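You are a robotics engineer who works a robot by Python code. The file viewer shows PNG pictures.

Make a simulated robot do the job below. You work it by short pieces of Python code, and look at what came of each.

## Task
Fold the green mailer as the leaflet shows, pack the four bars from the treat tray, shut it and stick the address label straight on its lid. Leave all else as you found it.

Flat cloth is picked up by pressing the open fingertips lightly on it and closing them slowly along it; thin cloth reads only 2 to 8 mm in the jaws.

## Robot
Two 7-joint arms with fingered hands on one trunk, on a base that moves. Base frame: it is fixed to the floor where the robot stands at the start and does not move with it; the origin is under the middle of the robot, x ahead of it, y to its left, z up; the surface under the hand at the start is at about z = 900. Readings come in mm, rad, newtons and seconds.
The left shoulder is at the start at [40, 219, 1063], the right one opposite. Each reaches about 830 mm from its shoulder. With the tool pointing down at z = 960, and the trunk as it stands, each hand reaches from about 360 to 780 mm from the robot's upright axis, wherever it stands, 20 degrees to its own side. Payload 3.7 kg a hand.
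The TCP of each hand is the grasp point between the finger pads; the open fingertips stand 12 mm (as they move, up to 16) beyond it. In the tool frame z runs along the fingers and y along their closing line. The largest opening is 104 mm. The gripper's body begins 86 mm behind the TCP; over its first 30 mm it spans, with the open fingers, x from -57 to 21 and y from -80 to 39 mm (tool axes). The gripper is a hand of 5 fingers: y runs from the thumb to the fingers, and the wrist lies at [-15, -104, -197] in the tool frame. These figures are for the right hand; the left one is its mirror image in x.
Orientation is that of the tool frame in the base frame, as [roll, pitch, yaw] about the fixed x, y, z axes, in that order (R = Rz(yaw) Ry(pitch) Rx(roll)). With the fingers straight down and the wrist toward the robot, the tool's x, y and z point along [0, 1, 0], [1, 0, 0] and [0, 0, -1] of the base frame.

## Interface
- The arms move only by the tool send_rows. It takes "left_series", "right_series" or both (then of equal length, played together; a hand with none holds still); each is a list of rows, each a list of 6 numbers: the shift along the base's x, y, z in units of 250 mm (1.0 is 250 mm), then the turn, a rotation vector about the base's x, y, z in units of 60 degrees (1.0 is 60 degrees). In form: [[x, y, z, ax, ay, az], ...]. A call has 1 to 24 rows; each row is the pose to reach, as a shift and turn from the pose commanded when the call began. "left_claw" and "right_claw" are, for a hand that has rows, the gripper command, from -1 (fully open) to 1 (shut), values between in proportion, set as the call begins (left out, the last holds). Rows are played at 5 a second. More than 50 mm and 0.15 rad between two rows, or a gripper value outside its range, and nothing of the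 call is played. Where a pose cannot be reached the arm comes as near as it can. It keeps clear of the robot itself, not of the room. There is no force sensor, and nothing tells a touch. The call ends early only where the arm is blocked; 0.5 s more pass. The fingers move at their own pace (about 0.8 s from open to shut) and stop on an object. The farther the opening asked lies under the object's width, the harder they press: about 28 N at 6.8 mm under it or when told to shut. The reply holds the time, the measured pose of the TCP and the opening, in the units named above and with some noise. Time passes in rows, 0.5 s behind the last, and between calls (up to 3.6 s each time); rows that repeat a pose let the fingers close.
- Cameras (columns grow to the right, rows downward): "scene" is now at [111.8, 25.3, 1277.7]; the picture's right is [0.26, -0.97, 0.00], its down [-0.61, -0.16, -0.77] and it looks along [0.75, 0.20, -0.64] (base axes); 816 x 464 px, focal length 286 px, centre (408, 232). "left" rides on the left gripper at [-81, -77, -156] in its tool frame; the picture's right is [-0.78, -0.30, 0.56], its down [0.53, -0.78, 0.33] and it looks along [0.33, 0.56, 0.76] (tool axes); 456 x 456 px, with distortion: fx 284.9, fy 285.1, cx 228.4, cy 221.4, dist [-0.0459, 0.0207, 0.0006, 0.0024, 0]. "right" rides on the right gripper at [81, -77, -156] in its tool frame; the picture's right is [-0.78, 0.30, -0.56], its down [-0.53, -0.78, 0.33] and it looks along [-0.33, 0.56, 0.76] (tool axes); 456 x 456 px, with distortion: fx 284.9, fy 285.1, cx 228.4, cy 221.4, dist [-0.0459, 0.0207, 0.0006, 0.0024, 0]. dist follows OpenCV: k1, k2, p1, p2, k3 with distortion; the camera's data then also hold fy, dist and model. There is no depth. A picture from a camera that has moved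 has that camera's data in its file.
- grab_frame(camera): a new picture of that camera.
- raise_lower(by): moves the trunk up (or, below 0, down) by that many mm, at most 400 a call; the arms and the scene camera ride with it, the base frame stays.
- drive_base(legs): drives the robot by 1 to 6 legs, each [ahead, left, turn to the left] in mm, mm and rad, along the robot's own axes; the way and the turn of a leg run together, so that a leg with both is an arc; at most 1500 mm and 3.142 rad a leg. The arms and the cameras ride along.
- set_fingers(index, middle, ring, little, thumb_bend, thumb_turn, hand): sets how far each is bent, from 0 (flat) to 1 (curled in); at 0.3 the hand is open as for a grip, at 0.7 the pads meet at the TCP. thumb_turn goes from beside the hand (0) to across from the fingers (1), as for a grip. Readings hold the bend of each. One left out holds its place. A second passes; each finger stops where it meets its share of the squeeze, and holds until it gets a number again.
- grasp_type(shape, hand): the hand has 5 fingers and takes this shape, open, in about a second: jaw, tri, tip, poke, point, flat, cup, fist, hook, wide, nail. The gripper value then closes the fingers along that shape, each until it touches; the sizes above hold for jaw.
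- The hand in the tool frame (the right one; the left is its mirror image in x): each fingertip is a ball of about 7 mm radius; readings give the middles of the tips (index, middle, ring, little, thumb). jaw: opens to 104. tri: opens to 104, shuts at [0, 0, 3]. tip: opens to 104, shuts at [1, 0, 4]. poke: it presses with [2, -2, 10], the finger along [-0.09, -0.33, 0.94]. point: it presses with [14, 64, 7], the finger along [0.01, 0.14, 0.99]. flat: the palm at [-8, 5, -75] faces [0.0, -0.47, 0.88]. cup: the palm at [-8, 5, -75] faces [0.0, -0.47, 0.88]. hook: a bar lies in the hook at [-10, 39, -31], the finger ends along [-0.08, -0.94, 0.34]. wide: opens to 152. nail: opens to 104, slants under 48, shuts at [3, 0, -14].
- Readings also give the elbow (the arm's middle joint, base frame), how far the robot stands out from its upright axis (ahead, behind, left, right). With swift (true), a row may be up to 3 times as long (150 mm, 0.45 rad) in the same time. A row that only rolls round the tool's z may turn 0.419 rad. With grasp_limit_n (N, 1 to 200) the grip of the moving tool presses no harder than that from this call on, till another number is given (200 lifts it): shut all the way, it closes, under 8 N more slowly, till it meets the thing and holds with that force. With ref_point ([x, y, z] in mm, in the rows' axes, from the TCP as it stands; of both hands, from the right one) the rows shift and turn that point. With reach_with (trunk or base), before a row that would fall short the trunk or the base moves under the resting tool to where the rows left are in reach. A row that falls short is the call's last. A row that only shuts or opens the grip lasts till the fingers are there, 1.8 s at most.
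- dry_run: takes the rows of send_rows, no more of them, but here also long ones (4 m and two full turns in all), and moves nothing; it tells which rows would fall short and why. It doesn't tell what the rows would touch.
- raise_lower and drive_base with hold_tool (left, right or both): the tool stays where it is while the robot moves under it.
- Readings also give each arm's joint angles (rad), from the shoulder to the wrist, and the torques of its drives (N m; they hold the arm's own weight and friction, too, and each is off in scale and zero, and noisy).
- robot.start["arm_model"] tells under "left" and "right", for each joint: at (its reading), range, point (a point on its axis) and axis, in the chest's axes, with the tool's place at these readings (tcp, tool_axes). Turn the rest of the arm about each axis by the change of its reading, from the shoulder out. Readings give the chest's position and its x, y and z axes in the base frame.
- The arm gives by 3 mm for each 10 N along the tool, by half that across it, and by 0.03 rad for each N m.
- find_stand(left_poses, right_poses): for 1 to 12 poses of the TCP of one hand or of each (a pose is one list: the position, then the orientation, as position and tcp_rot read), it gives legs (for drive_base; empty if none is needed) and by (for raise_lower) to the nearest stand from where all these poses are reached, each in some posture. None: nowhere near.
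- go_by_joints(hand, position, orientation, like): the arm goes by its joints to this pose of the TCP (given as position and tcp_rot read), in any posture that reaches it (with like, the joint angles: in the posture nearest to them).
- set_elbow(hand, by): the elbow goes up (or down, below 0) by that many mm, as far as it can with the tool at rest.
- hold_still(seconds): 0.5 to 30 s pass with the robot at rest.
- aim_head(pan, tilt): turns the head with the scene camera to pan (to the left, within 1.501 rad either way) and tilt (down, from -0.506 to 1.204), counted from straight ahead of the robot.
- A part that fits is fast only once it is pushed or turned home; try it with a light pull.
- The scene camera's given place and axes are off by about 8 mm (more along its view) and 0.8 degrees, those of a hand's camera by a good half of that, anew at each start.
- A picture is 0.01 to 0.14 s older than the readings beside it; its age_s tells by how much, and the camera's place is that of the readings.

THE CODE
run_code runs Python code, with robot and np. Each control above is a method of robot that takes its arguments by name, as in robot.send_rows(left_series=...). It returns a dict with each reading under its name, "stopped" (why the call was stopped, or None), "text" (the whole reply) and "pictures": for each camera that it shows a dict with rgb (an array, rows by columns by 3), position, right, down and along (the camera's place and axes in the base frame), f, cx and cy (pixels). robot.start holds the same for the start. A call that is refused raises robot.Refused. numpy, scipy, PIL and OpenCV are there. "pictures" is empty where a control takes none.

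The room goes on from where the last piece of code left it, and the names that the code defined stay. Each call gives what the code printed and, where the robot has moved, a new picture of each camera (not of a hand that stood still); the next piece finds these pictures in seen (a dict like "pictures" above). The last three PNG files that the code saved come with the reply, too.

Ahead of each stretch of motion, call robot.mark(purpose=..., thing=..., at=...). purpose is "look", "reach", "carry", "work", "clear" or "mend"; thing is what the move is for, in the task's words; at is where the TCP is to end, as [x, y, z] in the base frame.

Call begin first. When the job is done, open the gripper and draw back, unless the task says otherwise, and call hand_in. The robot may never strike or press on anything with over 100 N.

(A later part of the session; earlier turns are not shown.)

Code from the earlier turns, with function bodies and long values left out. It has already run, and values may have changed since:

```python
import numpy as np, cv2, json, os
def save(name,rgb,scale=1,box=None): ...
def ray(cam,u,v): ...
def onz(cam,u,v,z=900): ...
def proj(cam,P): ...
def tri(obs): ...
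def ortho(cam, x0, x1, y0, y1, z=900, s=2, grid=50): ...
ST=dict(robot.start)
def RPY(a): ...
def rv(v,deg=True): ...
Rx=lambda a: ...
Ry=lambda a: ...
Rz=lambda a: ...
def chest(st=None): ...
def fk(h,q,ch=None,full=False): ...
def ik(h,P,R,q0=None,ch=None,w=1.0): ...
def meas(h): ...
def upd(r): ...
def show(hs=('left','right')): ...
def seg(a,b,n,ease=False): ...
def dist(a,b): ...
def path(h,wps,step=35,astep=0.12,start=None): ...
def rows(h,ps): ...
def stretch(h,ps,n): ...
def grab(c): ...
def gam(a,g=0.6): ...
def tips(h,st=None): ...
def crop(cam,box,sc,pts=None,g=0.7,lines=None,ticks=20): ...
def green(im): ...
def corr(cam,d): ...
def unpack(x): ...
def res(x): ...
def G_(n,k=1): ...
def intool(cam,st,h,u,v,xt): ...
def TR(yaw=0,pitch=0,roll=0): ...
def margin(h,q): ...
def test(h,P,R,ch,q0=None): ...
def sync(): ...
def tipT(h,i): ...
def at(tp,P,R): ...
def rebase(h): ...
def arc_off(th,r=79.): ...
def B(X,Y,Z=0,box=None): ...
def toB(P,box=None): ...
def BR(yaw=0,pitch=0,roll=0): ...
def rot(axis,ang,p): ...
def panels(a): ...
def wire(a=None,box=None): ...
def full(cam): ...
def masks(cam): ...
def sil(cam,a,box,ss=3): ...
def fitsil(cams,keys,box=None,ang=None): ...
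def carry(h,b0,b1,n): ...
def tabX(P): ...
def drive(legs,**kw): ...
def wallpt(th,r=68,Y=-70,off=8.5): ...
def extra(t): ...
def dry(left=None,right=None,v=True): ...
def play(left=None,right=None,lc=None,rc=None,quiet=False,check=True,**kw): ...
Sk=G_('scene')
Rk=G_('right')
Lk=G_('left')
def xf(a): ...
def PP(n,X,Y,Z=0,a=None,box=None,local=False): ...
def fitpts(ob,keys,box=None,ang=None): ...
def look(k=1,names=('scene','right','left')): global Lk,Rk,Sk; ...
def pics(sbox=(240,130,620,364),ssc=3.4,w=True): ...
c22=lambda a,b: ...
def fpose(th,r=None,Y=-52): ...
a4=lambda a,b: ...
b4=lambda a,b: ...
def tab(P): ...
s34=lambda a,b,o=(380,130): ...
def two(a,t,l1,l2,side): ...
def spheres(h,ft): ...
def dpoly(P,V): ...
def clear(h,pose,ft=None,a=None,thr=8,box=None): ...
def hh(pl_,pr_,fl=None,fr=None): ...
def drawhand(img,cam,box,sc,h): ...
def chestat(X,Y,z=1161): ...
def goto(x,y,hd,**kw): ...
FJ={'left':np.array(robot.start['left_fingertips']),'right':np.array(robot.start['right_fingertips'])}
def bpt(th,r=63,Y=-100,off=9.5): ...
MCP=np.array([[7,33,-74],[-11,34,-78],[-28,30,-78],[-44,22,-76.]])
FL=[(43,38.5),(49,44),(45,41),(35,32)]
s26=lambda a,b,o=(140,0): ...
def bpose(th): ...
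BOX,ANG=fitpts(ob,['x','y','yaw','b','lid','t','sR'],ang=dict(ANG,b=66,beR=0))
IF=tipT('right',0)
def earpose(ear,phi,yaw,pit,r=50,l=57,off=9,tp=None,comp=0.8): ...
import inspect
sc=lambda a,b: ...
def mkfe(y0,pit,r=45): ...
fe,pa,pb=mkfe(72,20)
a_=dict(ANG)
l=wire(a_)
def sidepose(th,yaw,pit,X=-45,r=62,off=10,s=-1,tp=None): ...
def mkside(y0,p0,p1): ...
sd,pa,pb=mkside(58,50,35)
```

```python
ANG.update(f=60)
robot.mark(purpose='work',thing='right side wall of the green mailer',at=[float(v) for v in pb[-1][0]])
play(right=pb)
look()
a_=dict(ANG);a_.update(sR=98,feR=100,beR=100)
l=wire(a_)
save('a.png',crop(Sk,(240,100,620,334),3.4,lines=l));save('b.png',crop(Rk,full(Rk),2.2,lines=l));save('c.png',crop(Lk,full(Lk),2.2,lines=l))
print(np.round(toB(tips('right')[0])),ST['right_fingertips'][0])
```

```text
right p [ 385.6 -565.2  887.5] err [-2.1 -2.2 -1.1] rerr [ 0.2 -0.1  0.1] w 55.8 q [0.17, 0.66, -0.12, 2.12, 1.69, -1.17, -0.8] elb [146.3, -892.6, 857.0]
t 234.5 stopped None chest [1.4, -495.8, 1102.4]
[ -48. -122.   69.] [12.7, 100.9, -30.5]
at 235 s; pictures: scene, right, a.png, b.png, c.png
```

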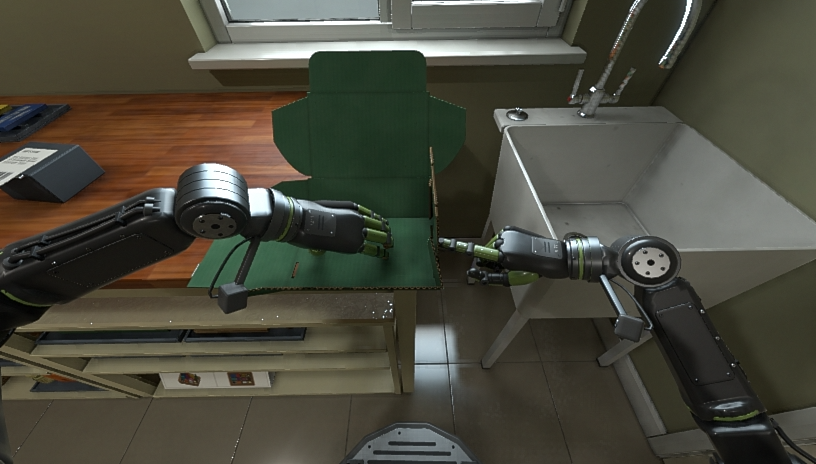

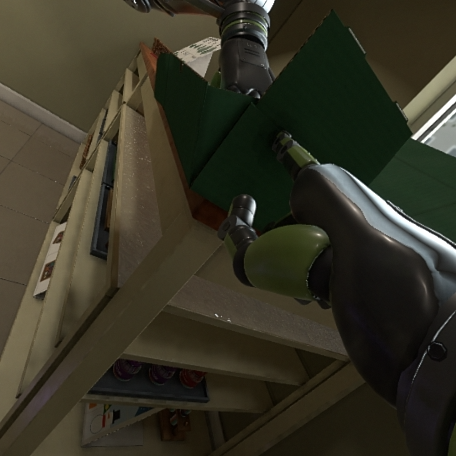

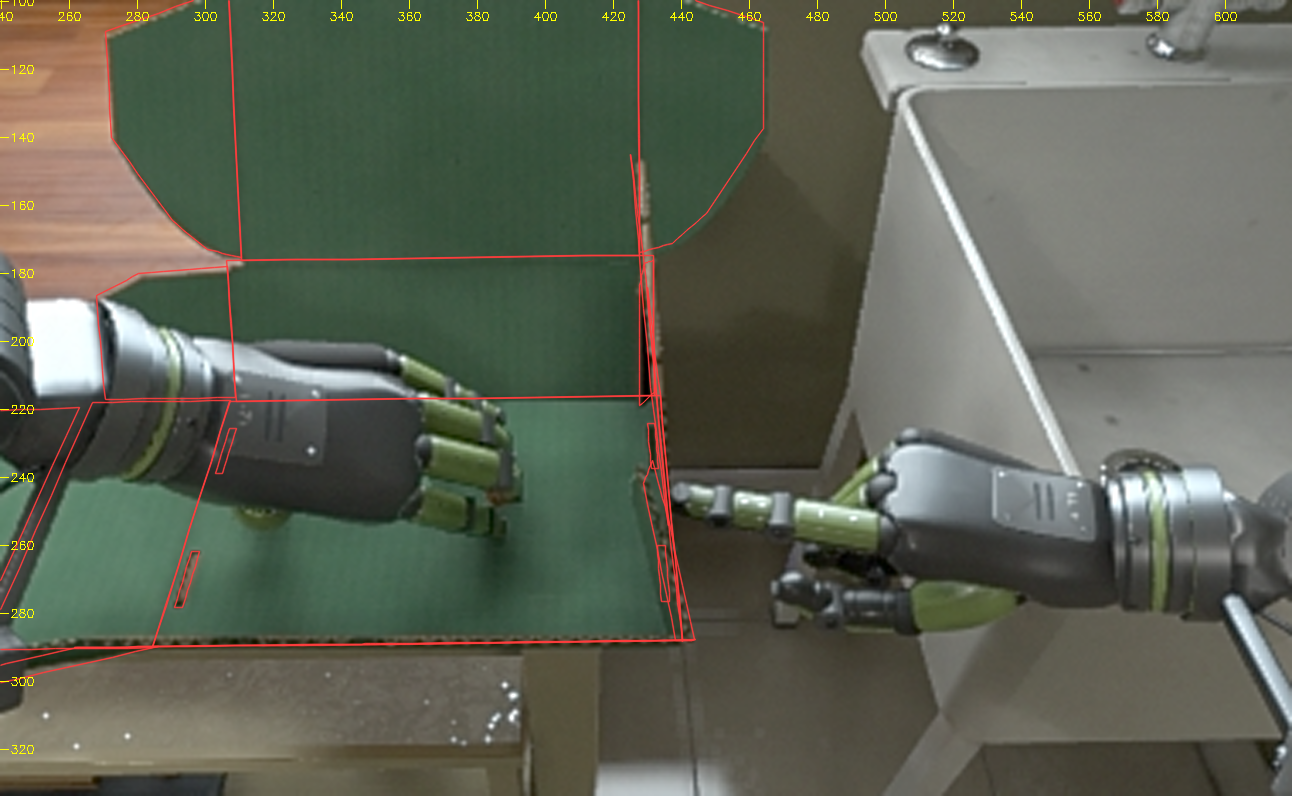

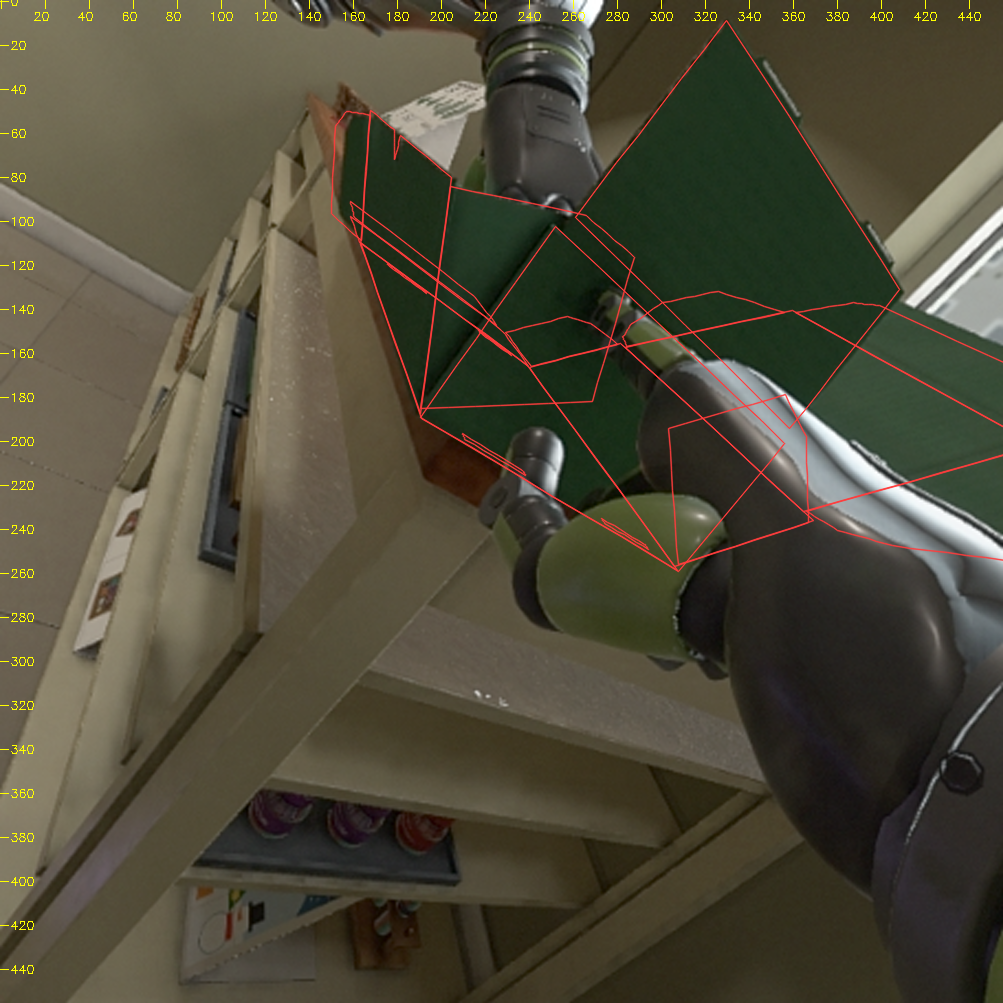

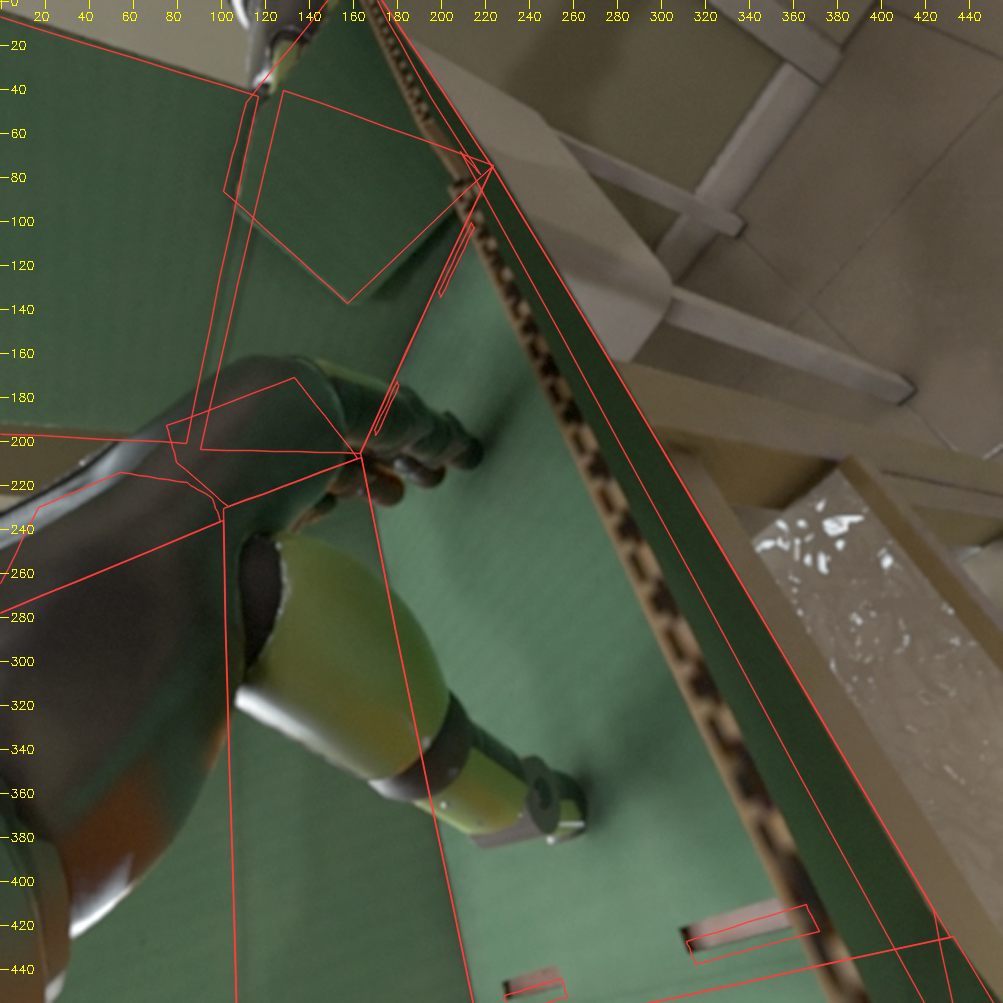

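```python
print(MCP,FL,FJ, ST['left_fingertips'], {k:v for k,v in ST.items() if 'bend' in k or 'finger' in k and 'tips' not in k})
ANG.update(sR=53,f=61,feR=72,beR=68)
bk=[sidepose(th,y,p)[0] for th,y,p in((85,73,36),(68,72,37),(50,72,37))]
pa=path('right',[(p[0],p[1],20) for p in bk]+[at(IF,B(-70,-235,45),BR(72,35)),at(IF,B(-75,-250,130),BR(75,28)),at(IF,B(-55,-190,215),BR(78,20))])
for p in pa: print('  ',np.round(toB(p[0]+p[1]@IF)),np.round(toB(p[0])),clear('right',p,thr=12))
dry(None,pa)
```

```text
[[  7.  33. -74.]
 [-11.  34. -78.]
 [-28.  30. -78.]
 [-44.  22. -76.]] [(43, 38.5), (49, 44), (45, 41), (35, 32)] {'left': array([[ -6.4,  58.7,   3. ],
       [ 11.4,  59.1,   4. ],
       [ 28.4,  60.2,   0.5],
       [ 43.8,  57. , -18.8],
       [  0. , -58.6,   2. ]]), 'right': array([[  5.5,  58.7,   3. ],
       [-10.6,  58.6,   3.9],
       [-28. ,  58.7,  -0.4],
       [-42.8,  57.7, -18.7],
       [  0.4, -59.4,   2.6]])} [[-6.5, 54.4, 3.1], [10.5, 58.8, 3.8], [27.3, 60.3, -0.6], [42.6, 57.2, -18.8], [1.3, -59.1, -0.1]] {'left_bend': [0.33, 0.3, 0.3, 0.3, 0.38, 0.98], 'right_bend': [0.0, 1.0, 1.0, 1.0, 0.99, 0.87]}
   [ -45. -139.   61.] [ -52. -203.  -16.] indexP/iR:-9 index/iR:-9 index/feR:-6 index/sR:-2 indexP/sR:-2
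   [ -45. -156.   54.] [ -53. -219.  -25.] index/sR:-7 index/iR:-2 index/feR:7 indexP/iR:7 indexP/sR:11
   [ -45. -172.   41.] [ -53. -234.  -37.] index/sR:0 index/iR:12
   [ -53. -193.   42.] [ -61. -256.  -35.] 
   [ -62. -214.   44.] [ -70. -278.  -33.] 
   [ -70. -235.   45.] [ -79. -300.  -31.] 
   [ -72. -240.   73.] [ -80. -308.    0.] 
   [ -73. -245.  102.] [ -81. -316.   31.] 
   [ -75. -250.  130.] [ -82. -324.   62.] 
   [ -70. -235.  151.] [ -77. -311.   86.] 
   [ -65. -220.  173.] [ -71. -298.  110.] 
   [ -60. -205.  194.] [ -66. -286.  134.] 
   [ -55. -190.  215.] [ -60. -273.  158.] 
every row is in reach
at 237 s; pictures: scene, right
```

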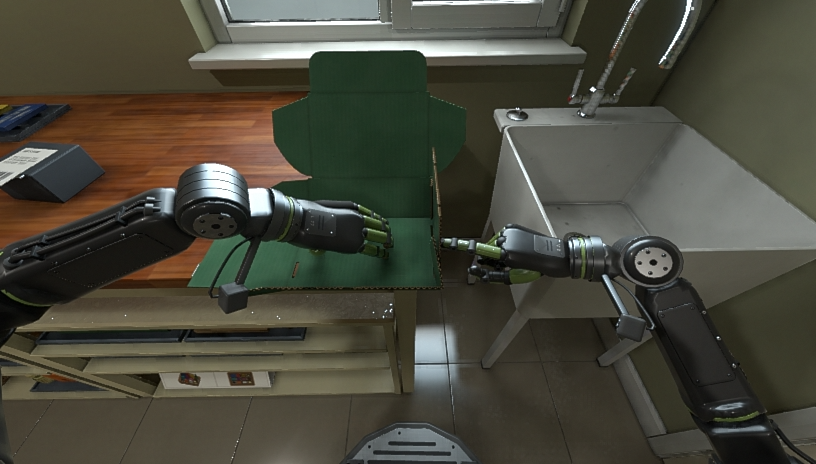

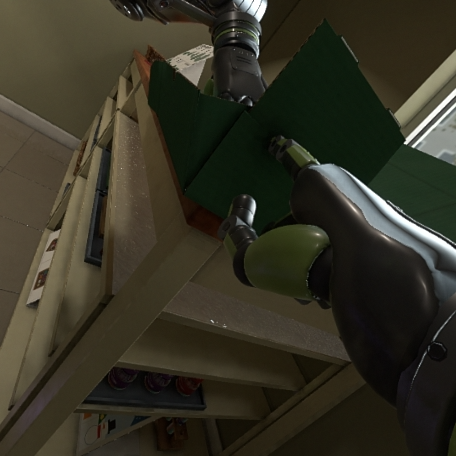

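```python
robot.mark(purpose='clear',thing='right side wall of the green mailer',at=[float(v) for v in pa[-1][0]])
play(right=pa)
r=upd(robot.set_fingers(index=0.3,middle=0.3,ring=0.3,little=0.3,thumb_bend=0.64,thumb_turn=1,hand='right'))
print(ST['right_fingertips'],ST['right_bend'])
look();pics((240,100,620,334))
```

```text
right p [ 385.6 -652.  1056.3] err [-2.9 -2.  -3.9] rerr [-0.3 -0.2  0.1] w 51.8 q [0.86, 1.04, -0.24, 2.03, 2.05, -1.45, -0.46] elb [230.8, -965.3, 1009.9]
t 239.9 stopped None chest [2.1, -497.7, 1102.7]
[[6.1, 55.6, 3.1], [-9.5, 4.3, -23.2], [-25.2, 0.5, -29.1], [-37.9, -1.0, -39.3], [0.6, -12.0, 1.2]] [0.32, 0.79, 0.81, 0.82, 0.64, 1.0]
at 241 s; pictures: scene, right, a.png, b.png, c.png
```

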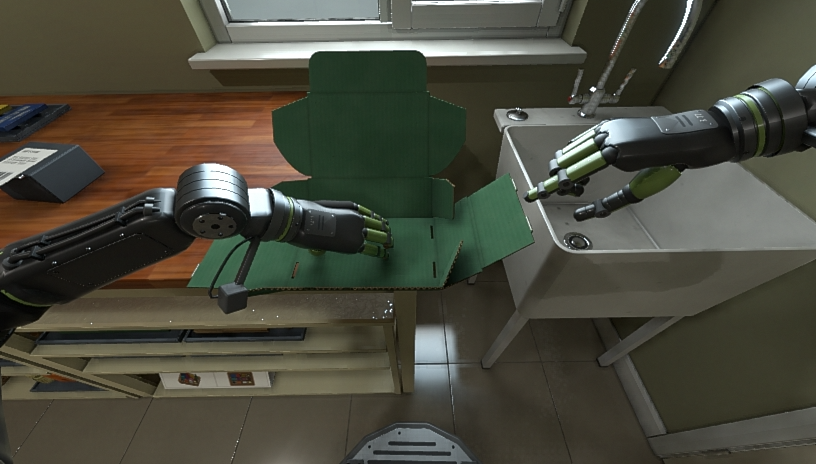

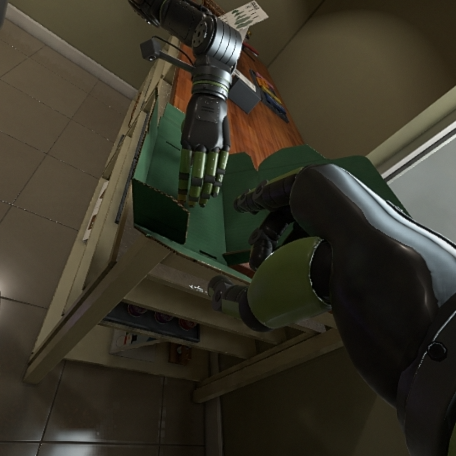

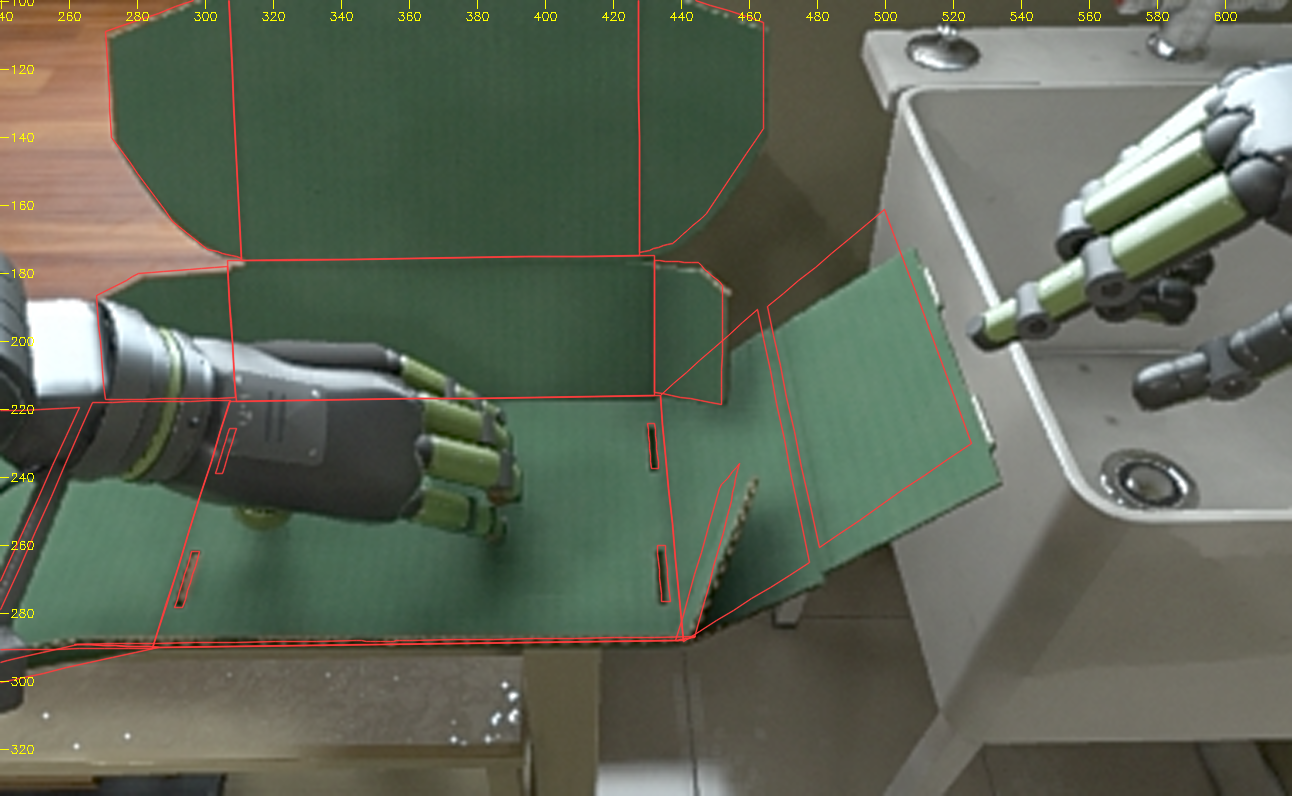

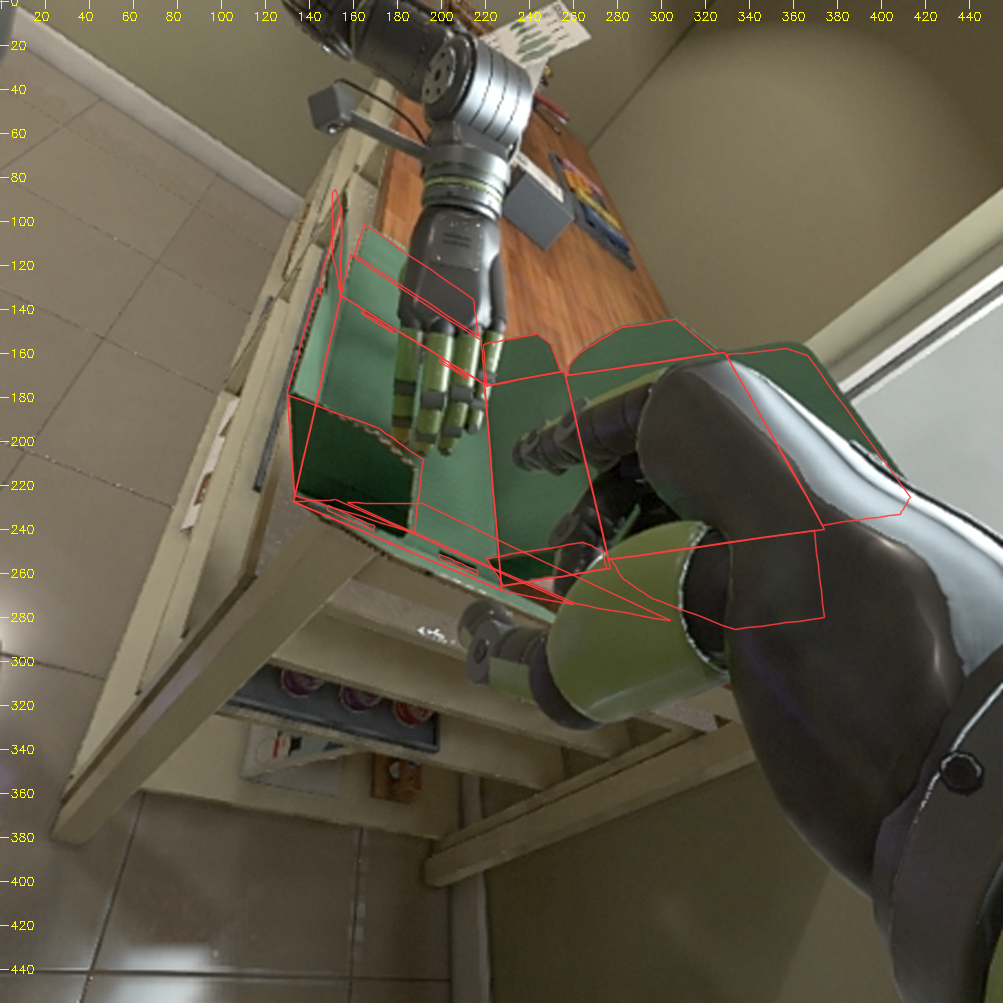

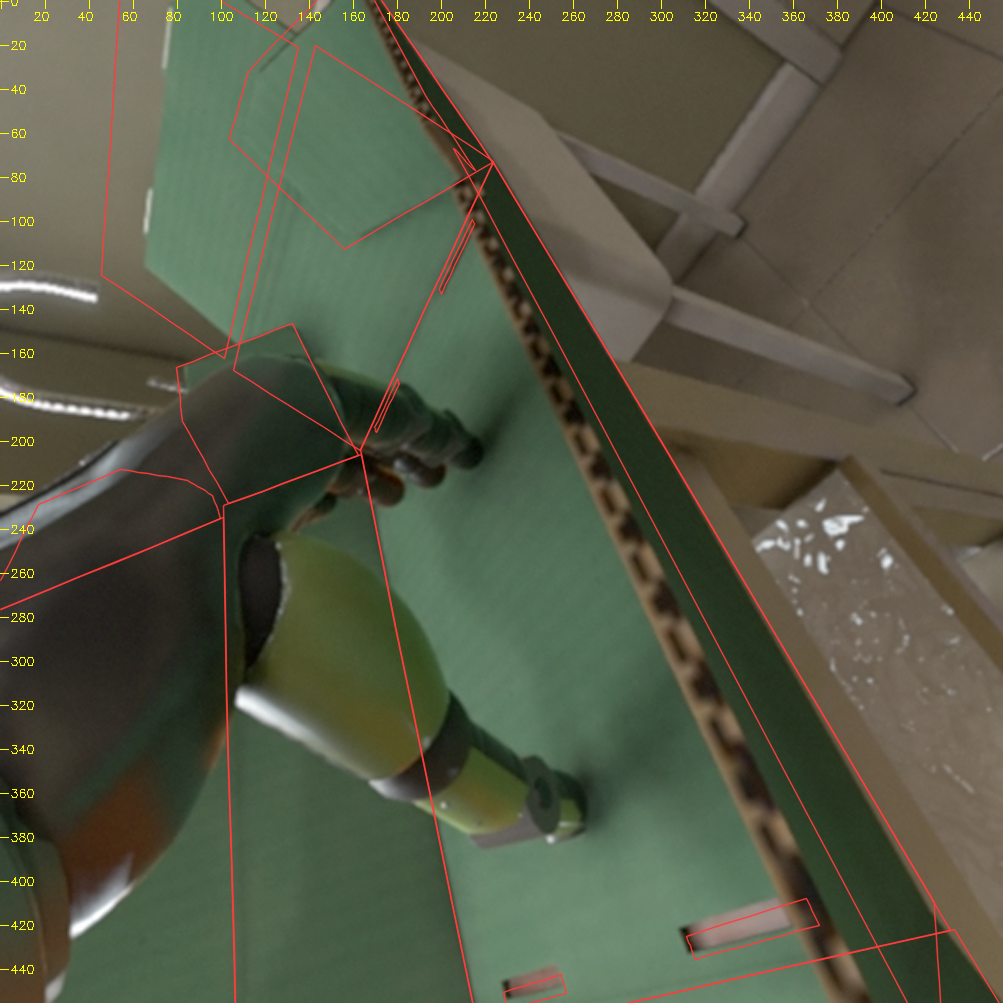

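```python
ANG.update(sR=42,f=62,feR=66,beR=65)
def VR(g=0,p=15,roll=0):
    y=np.array([1.,0,0]);z=np.array([0,-np.cos(np.radians(p)),-np.sin(np.radians(p))]);x=np.cross(y,z)
    return Rz(BOX['yaw']+g)@np.c_[x,y,z]@Rz(roll)
r=upd(robot.hold_still(0.5)) if False else None
RF=np.array([[5.5,58.7,3],[-10.6,58.6,3.9],[-28,58.7,-.4],[-42.8,57.7,-18.7],[.6,-12,1.2]])
pl=path('left',[(B(-14,25,40),None),(B(-14,70,125),None),(B(5,255,135),VR(15,25))])
prr=path('right',[(B(-30,-190,190),BR(80,10)),(B(-15,-60,140),BR(80,4)),(B(-12,-30,60),BR(80,2)),(B(-12,-30,22),BR(80,2),20)])
n=max(len(pl),len(prr));print(len(pl),len(prr))
A=stretch('left',pl,n);C=stretch('right',prr,n)
for p,q in zip(A,C): print(np.round(toB(p[0])),np.round(toB(q[0])),hh(p,q,fr=RF),'|',clear('left',p,thr=8),'|',clear('right',q,ft=RF,thr=10))
dry(pl,prr)
```

```text
24 13
[-13.  24.  20.] [ -55. -258.  164.] ('middleP', 'index', 185) |  | 
[-14.  25.  40.] [ -49. -243.  170.] ('middleP', 'index', 164) |  | 
[-14.  40.  68.] [ -44. -228.  175.] ('middleP', 'index', 150) |  | 
[-14.  55.  97.] [ -38. -213.  181.] ('middleP', 'index', 140) |  | 
[-14.  70. 125.] [ -33. -198.  187.] ('middleP', 'index', 133) |  | 
[-13.  80. 126.] [ -29. -184.  188.] ('middleP', 'index', 130) |  | 
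[-12.  89. 126.] [ -28. -169.  182.] ('middleP', 'index', 129) |  | 
[-11.  99. 127.] [ -26. -155.  177.] ('middleP', 'index', 129) |  | 
[-10. 109. 127.] [ -24. -141.  171.] ('index', 'index', 131) |  | 
[ -9. 119. 128.] [ -23. -127.  166.] ('index', 'index', 127) |  | 
[ -8. 128. 128.] [ -21. -113.  160.] ('index', 'index', 124) |  | 
[ -7. 138. 129.] [-20. -99. 155.] ('index', 'middle', 123) |  | 
[ -6. 148. 129.] [-18. -85. 150.] ('index', 'middle', 121) |  | 
[ -5. 158. 130.] [-16. -71. 144.] ('index', 'middle', 121) |  | 
[ -4. 167. 130.] [-15. -59. 137.] ('index', 'middle', 122) |  | 
[ -3. 177. 131.] [-14. -53. 122.] ('index', 'middleP', 129) |  | 
[ -2. 187. 131.] [-14. -48. 108.] ('index', 'middleP', 138) |  | 
[ -1. 197. 132.] [-13. -43.  93.] ('index', 'middleP', 148) |  | 
[  0. 206. 132.] [-13. -37.  79.] ('index', 'middleP', 159) |  | 
[  1. 216. 133.] [-12. -32.  64.] ('index', 'middleP', 171) |  | 
[  2. 226. 133.] [-12. -30.  53.] ('index', 'middleP', 186) |  | 
[  3. 236. 134.] [-12. -30.  43.] ('thumb', 'middleP', 197) |  | 
[  4. 245. 134.] [-12. -30.  32.] ('thumb', 'middleP', 205) |  | 
[  5. 255. 135.] [-12. -30.  22.] ('thumb', 'middleP', 213) |  | 
every row is in reach
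at 243 s; pictures: scene
```

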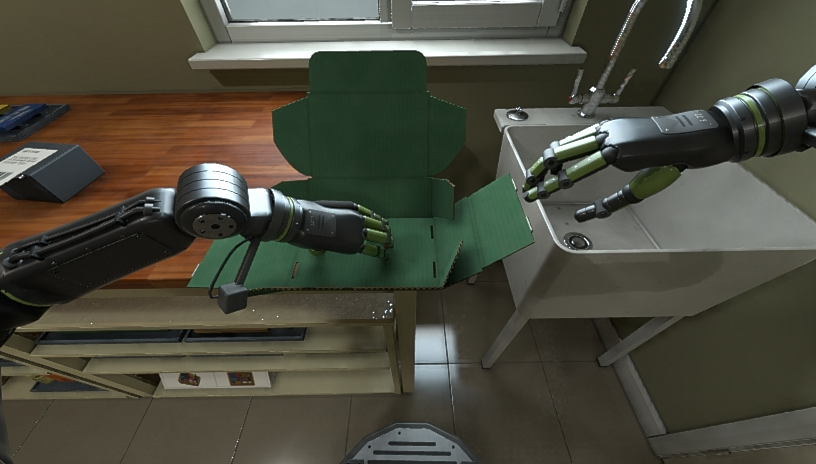

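```python
prr=path('right',[(B(-30,-190,190),BR(80,10)),(B(-15,-60,140),BR(80,4)),(B(-12,-30,60),BR(80,2)),(B(-12,-30,22),BR(80,2),20),(B(-12,-30,4),BR(80,2),9)])
robot.mark(purpose='reach',thing='floor and left corners of the green mailer',at=[float(v) for v in prr[-1][0]])
play(left=pl,right=prr)
print(ST['right_fingertips'],ST['right_bend'],np.round(toB(tips('right')),1))
r=upd(robot.set_fingers(index=0,middle=0,ring=0,little=0,thumb_bend=0,thumb_turn=1,hand='left'))
print(ST['left_fingertips'],ST['left_bend'])
look();pics((200,100,580,334))
```

```text
left p [ 384.8 -114.8 1034.1] err [-1.6  3.4 -2.9] rerr [0.1 0.  0.1] w 97.7 q [1.1, 1.85, -1.19, 2.06, 2.61, -0.42, 0.25] elb [-70.6, 29.8, 1139.5]
right p [ 403.2 -396.5  914.3] err [-2.5  6.6  8.3] rerr [ 0.6 -0.2  0.2] w 52.5 q [1.13, 0.35, -1.02, 1.85, 1.32, -1.34, -0.1] elb [350.5, -772.6, 982.5]
t 249.6 stopped None chest [1.0, -492.7, 1100.3]
[[5.9, 56.8, 3.3], [-10.6, 58.9, 4.2], [-26.7, 60.6, 0.0], [-44.2, 57.1, -18.9], [1.1, -9.5, 2.2]] [0.31, 0.3, 0.3, 0.3, 0.67, 1.0] [[ -9.7  33.9  11.6]
 [  6.9  33.2  10.8]
 [ 23.   31.9  15.1]
 [ 39.5  24.7  33.9]
 [-16.3 -32.2   9.7]]
[[-9.9, 86.9, -14.4], [10.8, 101.9, -14.8], [32.4, 96.6, -24.4], [53.0, 76.1, -36.1], [-2.3, -78.5, -7.2]] [0.08, 0.03, 0.0, 0.0, 0.06, 0.98]
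at 251 s; pictures: scene, right, left, a.png, b.png, c.png
```

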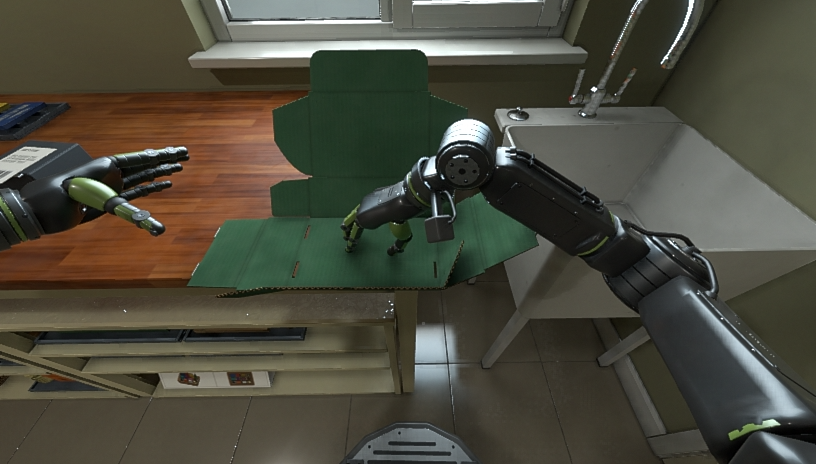

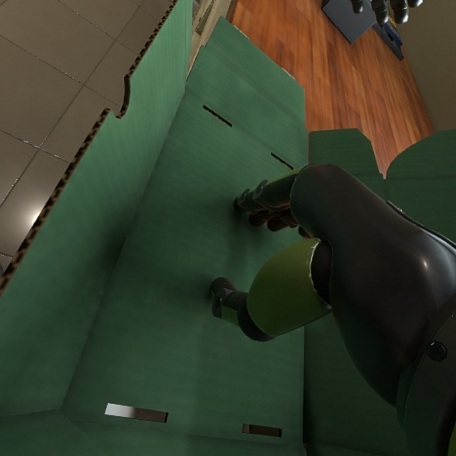

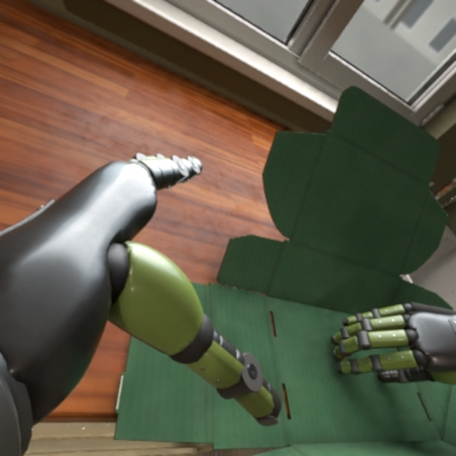

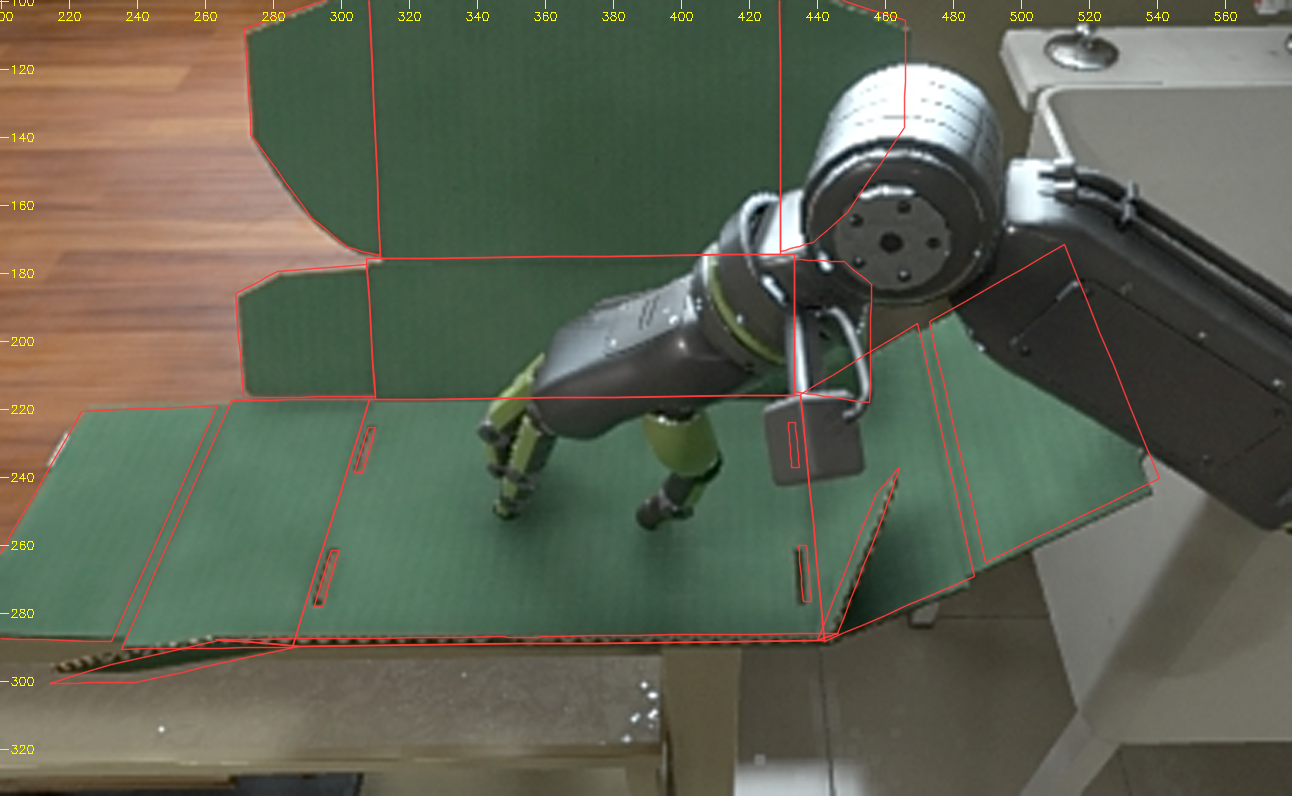

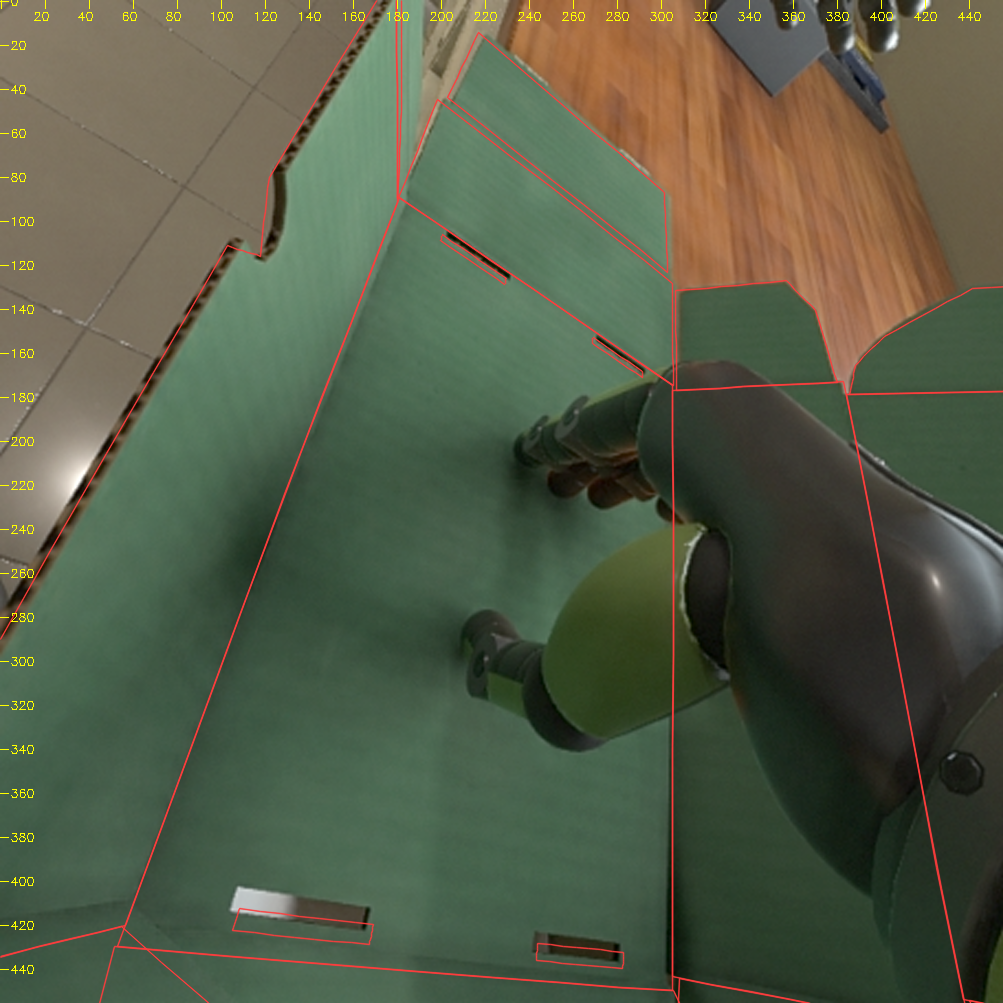

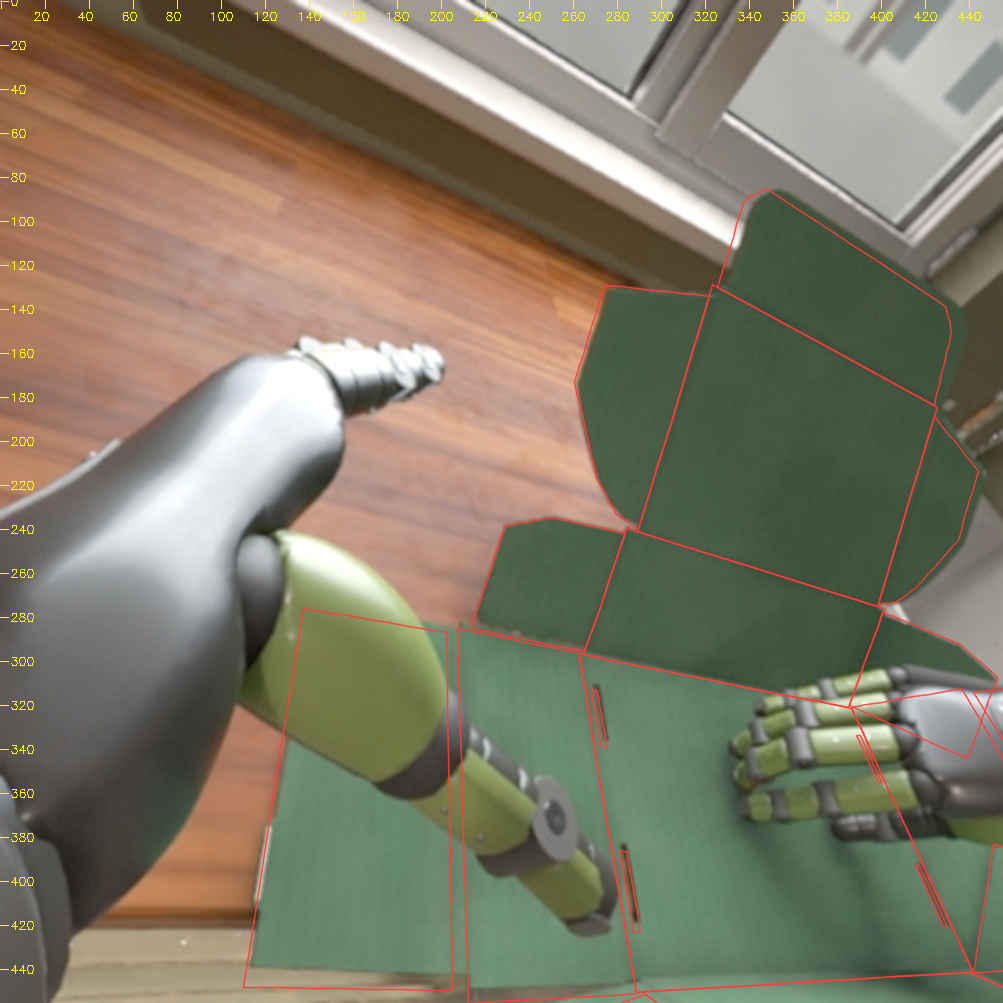

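```python
r=upd(robot.hold_still(0.5));show()
print(ST['left_fingertips'],ST['left_bend'])
look()
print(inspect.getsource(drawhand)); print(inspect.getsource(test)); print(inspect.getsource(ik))
```

```text
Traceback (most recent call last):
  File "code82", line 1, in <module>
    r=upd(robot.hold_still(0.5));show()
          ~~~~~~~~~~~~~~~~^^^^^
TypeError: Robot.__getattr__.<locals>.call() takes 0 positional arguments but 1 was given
at 251 s; pictures: none, as the robot has not moved
```

```python
r=upd(robot.hold_still(seconds=0.5));show()
print(ST['left_fingertips'],ST['left_bend'])
look()
```

```text
left p [ 386.  -117.1 1035.3] err [-0.4  1.1 -1.7] rerr [-0.  0.  0.] w 154.7 q [1.1, 1.85, -1.19, 2.06, 2.61, -0.42, 0.25] elb [-70.6, 29.8, 1139.5]
right p [ 404.9 -400.1  912.3] err [-0.8  3.   6.3] rerr [ 0.3 -0.5  0. ] w 57.9 q [1.13, 0.35, -1.02, 1.85, 1.31, -1.34, -0.11] elb [354.8, -773.8, 980.6]
t 251.5 stopped None chest [3.8, -492.9, 1100.8]
[[-11.2, 90.2, -17.5], [11.1, 106.4, -18.7], [32.4, 96.6, -24.4], [53.6, 76.2, -37.3], [-2.3, -78.5, -7.2]] [0.04, 0.0, 0.0, 0.0, 0.07, 0.98]
at 251 s; pictures: scene, left
```

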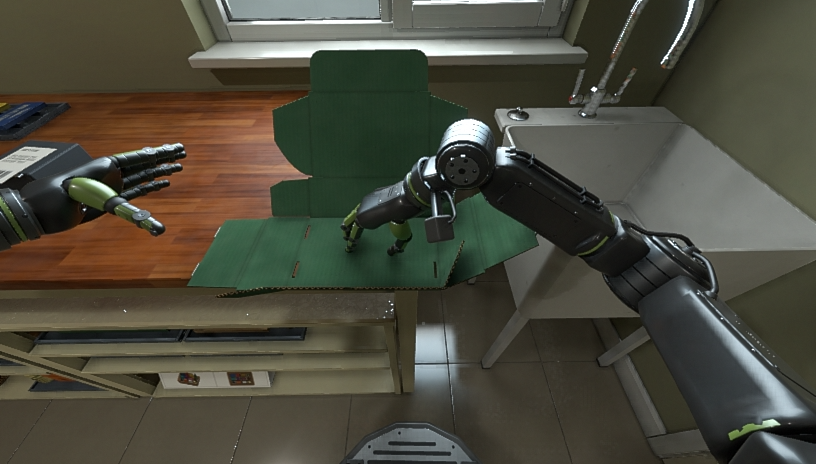

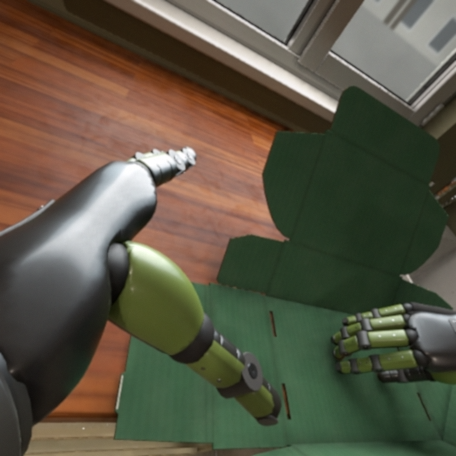

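```python
LF=np.array(ST['left_fingertips'],float)
def earfit(h,pose,ear,a,ft,phi0):
    N,C,r_=spheres(h,ft);P=toB(pose[0]+C@pose[1].T);a=dict(a)
    best=None
    for phi in np.arange(130,phi0-0.1,-1.):
        a[ear]=phi;d=dpoly(P,panels(a)[ear])-r_-1;i=d.argmin()
        if d[i]<0: break
        best=phi
    q=np.linalg.inv(xf(a)[ear])@np.r_[P[i],1]
    return best,N[i],round(abs(q[1])-120.5),round(abs(q[0])-80),round(d[i])
def vpose(i,P,g,p,roll): return at(LF[i],B(*P),VR(g,p,roll))
for roll in(-5,5):
    q=vpose(1,(95,130,42),-5,25,roll);print(roll,np.round(toB(q[0]+LF@q[1].T)).tolist())
a=dict(ANG,f=76,b=76)
for p_,roll,g in((25,-5,-8),(25,5,-8),(15,-5,-6),(15,5,-6)):
  for X,Y in((92,131),(94,128)):
    q=vpose(1,(X,Y,44 if p_>20 else 50),g,p_,roll);T=toB(q[0]+LF@q[1].T)
    print(p_,roll,g,np.round(T).tolist(),earfit('left',q,'beL',a,LF,0),earfit('left',q,'feL',a,LF,0),clear('left',q,a=dict(a,beL=90,feL=90),thr=6))
```

```text
-5 [[80.0, 120.0, 63.0], [95.0, 130.0, 42.0], [85.0, 145.0, 26.0], [64.0, 166.0, 14.0], [-89.0, 123.0, 64.0]]
5 [[76.0, 122.0, 60.0], [95.0, 130.0, 42.0], [88.0, 145.0, 24.0], [72.0, 168.0, 9.0], [-90.0, 137.0, 35.0]]
25 -5 -8 [[76.0, 122.0, 65.0], [92.0, 131.0, 44.0], [82.0, 146.0, 28.0], [63.0, 169.0, 16.0], [-92.0, 134.0, 66.0]] (np.float64(112.0), 'index', 17, 62, 0) (np.float64(56.0), 'thumb', 11, 67, 0) index/beL:-7 middle/beL:2 middle/b:2 thumb/feL:5 thumb/f:5
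25 -5 -8 [[78.0, 119.0, 65.0], [94.0, 128.0, 44.0], [84.0, 143.0, 28.0], [65.0, 166.0, 16.0], [-90.0, 131.0, 66.0]] (None, 'middle', -7, 46, 0) (np.float64(77.0), 'thumb', 8, 66, 0) index/beL:-7 middle/b:-0 middle/beL:-0 thumb/feL:2 thumb/f:3
25 5 -8 [[73.0, 124.0, 62.0], [92.0, 131.0, 44.0], [86.0, 146.0, 26.0], [71.0, 170.0, 11.0], [-93.0, 148.0, 37.0]] (np.float64(104.0), 'index', 21, 59, 0) (np.float64(44.0), 'thenar', 80, 51, 0) index/beL:-5 middle/beL:2 middle/b:2 little/sL:3 little/TABLE:6
25 5 -8 [[75.0, 121.0, 62.0], [94.0, 128.0, 44.0], [88.0, 143.0, 26.0], [73.0, 167.0, 11.0], [-91.0, 145.0, 37.0]] (None, 'middle', -7, 46, 0) (np.float64(46.0), 'thenar', 79, 50, -1) index/beL:-8 middle/b:-0 middle/beL:-0 little/sL:3 little/TABLE:6
15 -5 -6 [[77.0, 125.0, 73.0], [92.0, 131.0, 50.0], [82.0, 143.0, 32.0], [61.0, 163.0, 16.0], [-92.0, 132.0, 75.0]] (np.float64(101.0), 'index', 19, 70, 0) (np.float64(74.0), 'thumb', 10, 76, 0) index/beL:-4 middle/beL:2 middle/b:2 thumb/feL:2 thumb/f:4
15 -5 -6 [[79.0, 122.0, 73.0], [94.0, 128.0, 50.0], [84.0, 140.0, 32.0], [63.0, 160.0, 16.0], [-90.0, 129.0, 75.0]] (None, 'middle', -6, 52, -1) (np.float64(95.0), 'thumb', 8, 76, 0) index/beL:-7 thumb/feL:-1 middle/beL:-1 middle/b:-1 thumb/f:3
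15 5 -6 [[73.0, 126.0, 70.0], [92.0, 131.0, 50.0], [85.0, 143.0, 30.0], [69.0, 163.0, 11.0], [-93.0, 140.0, 44.0]] (np.float64(97.0), 'index', 23, 66, 0) (np.float64(45.0), 'thenar', 76, 51, 0) index/beL:-2 middle/beL:2 middle/b:2 little/sL:3
15 5 -6 [[75.0, 123.0, 70.0], [94.0, 128.0, 50.0], [87.0, 140.0, 30.0], [71.0, 160.0, 11.0], [-91.0, 137.0, 44.0]] (None, 'middle', -6, 52, -1) (np.float64(47.0), 'thenar', 75, 50, -1) index/beL:-5 middle/beL:-1 middle/b:-1 little/sL:3
at 251 s; pictures: none, as the robot has not moved
```

```python
r=upd(robot.set_fingers(index=0,thumb_bend=0,thumb_turn=1,hand='left'))
print(ST['left_fingertips'],ST['left_bend']); print(extra(r['text']))
```

```text
[[-12.5, 97.0, -25.3], [11.1, 106.4, -18.7], [32.4, 96.6, -24.4], [53.6, 76.2, -37.3], [-3.7, -73.5, -4.5]] [0.0, 0.0, 0.0, 0.01, 0.12, 0.93]
at 253 s; pictures: scene
```

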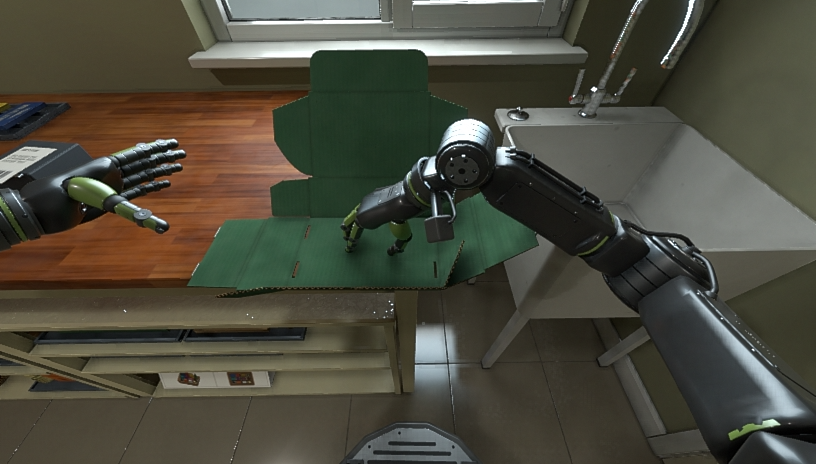

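```python
r=upd(robot.hold_still(seconds=0.5))
print(ST['left_fingertips'],ST['left_bend'])
```

```text
[[-12.0, 95.9, -24.8], [11.1, 106.4, -18.7], [32.4, 96.6, -24.4], [53.6, 76.2, -37.3], [-3.1, -74.3, -5.2]] [0.0, 0.0, 0.0, 0.01, 0.11, 0.93]
at 253 s; pictures: scene
```

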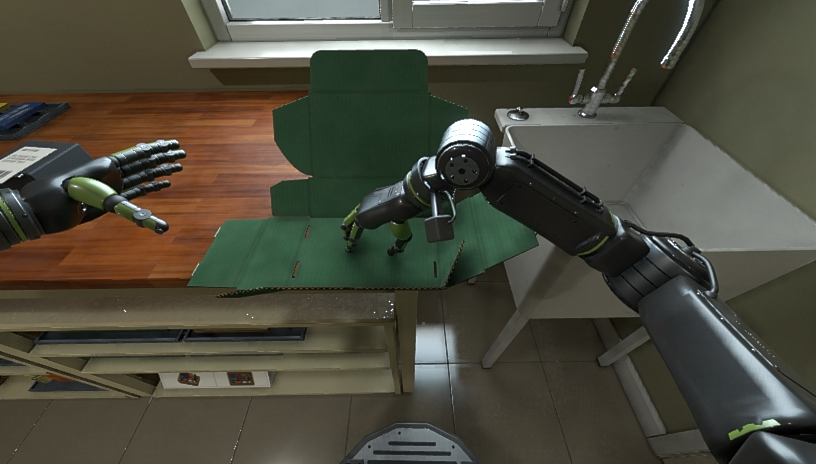

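```python
robot.mark(purpose='reach',thing='left corners of the green mailer',at=[float(v) for v in B(0,130,52)])
r=upd(robot.grasp_type(shape='wide',hand='left'))
print(ST['left_fingertips'],ST['left_bend'])
r=upd(robot.set_fingers(index=0,middle=0,ring=0,little=0,hand='left'))
print(ST['left_fingertips'],ST['left_bend'])
```

```text
[[-6.2, 82.6, -15.5], [10.8, 86.5, -12.9], [27.8, 84.4, -17.2], [45.6, 77.7, -37.3], [0.6, -83.2, -14.8]] [0.14, 0.14, 0.13, 0.0, 0.0, 1.0]
[[-12.2, 95.7, -24.3], [11.4, 95.1, -12.1], [31.5, 94.7, -21.8], [53.7, 76.2, -37.0], [0.5, -84.4, -14.8]] [0.0, 0.08, 0.02, 0.0, 0.0, 1.0]
at 255 s; pictures: scene, left
```

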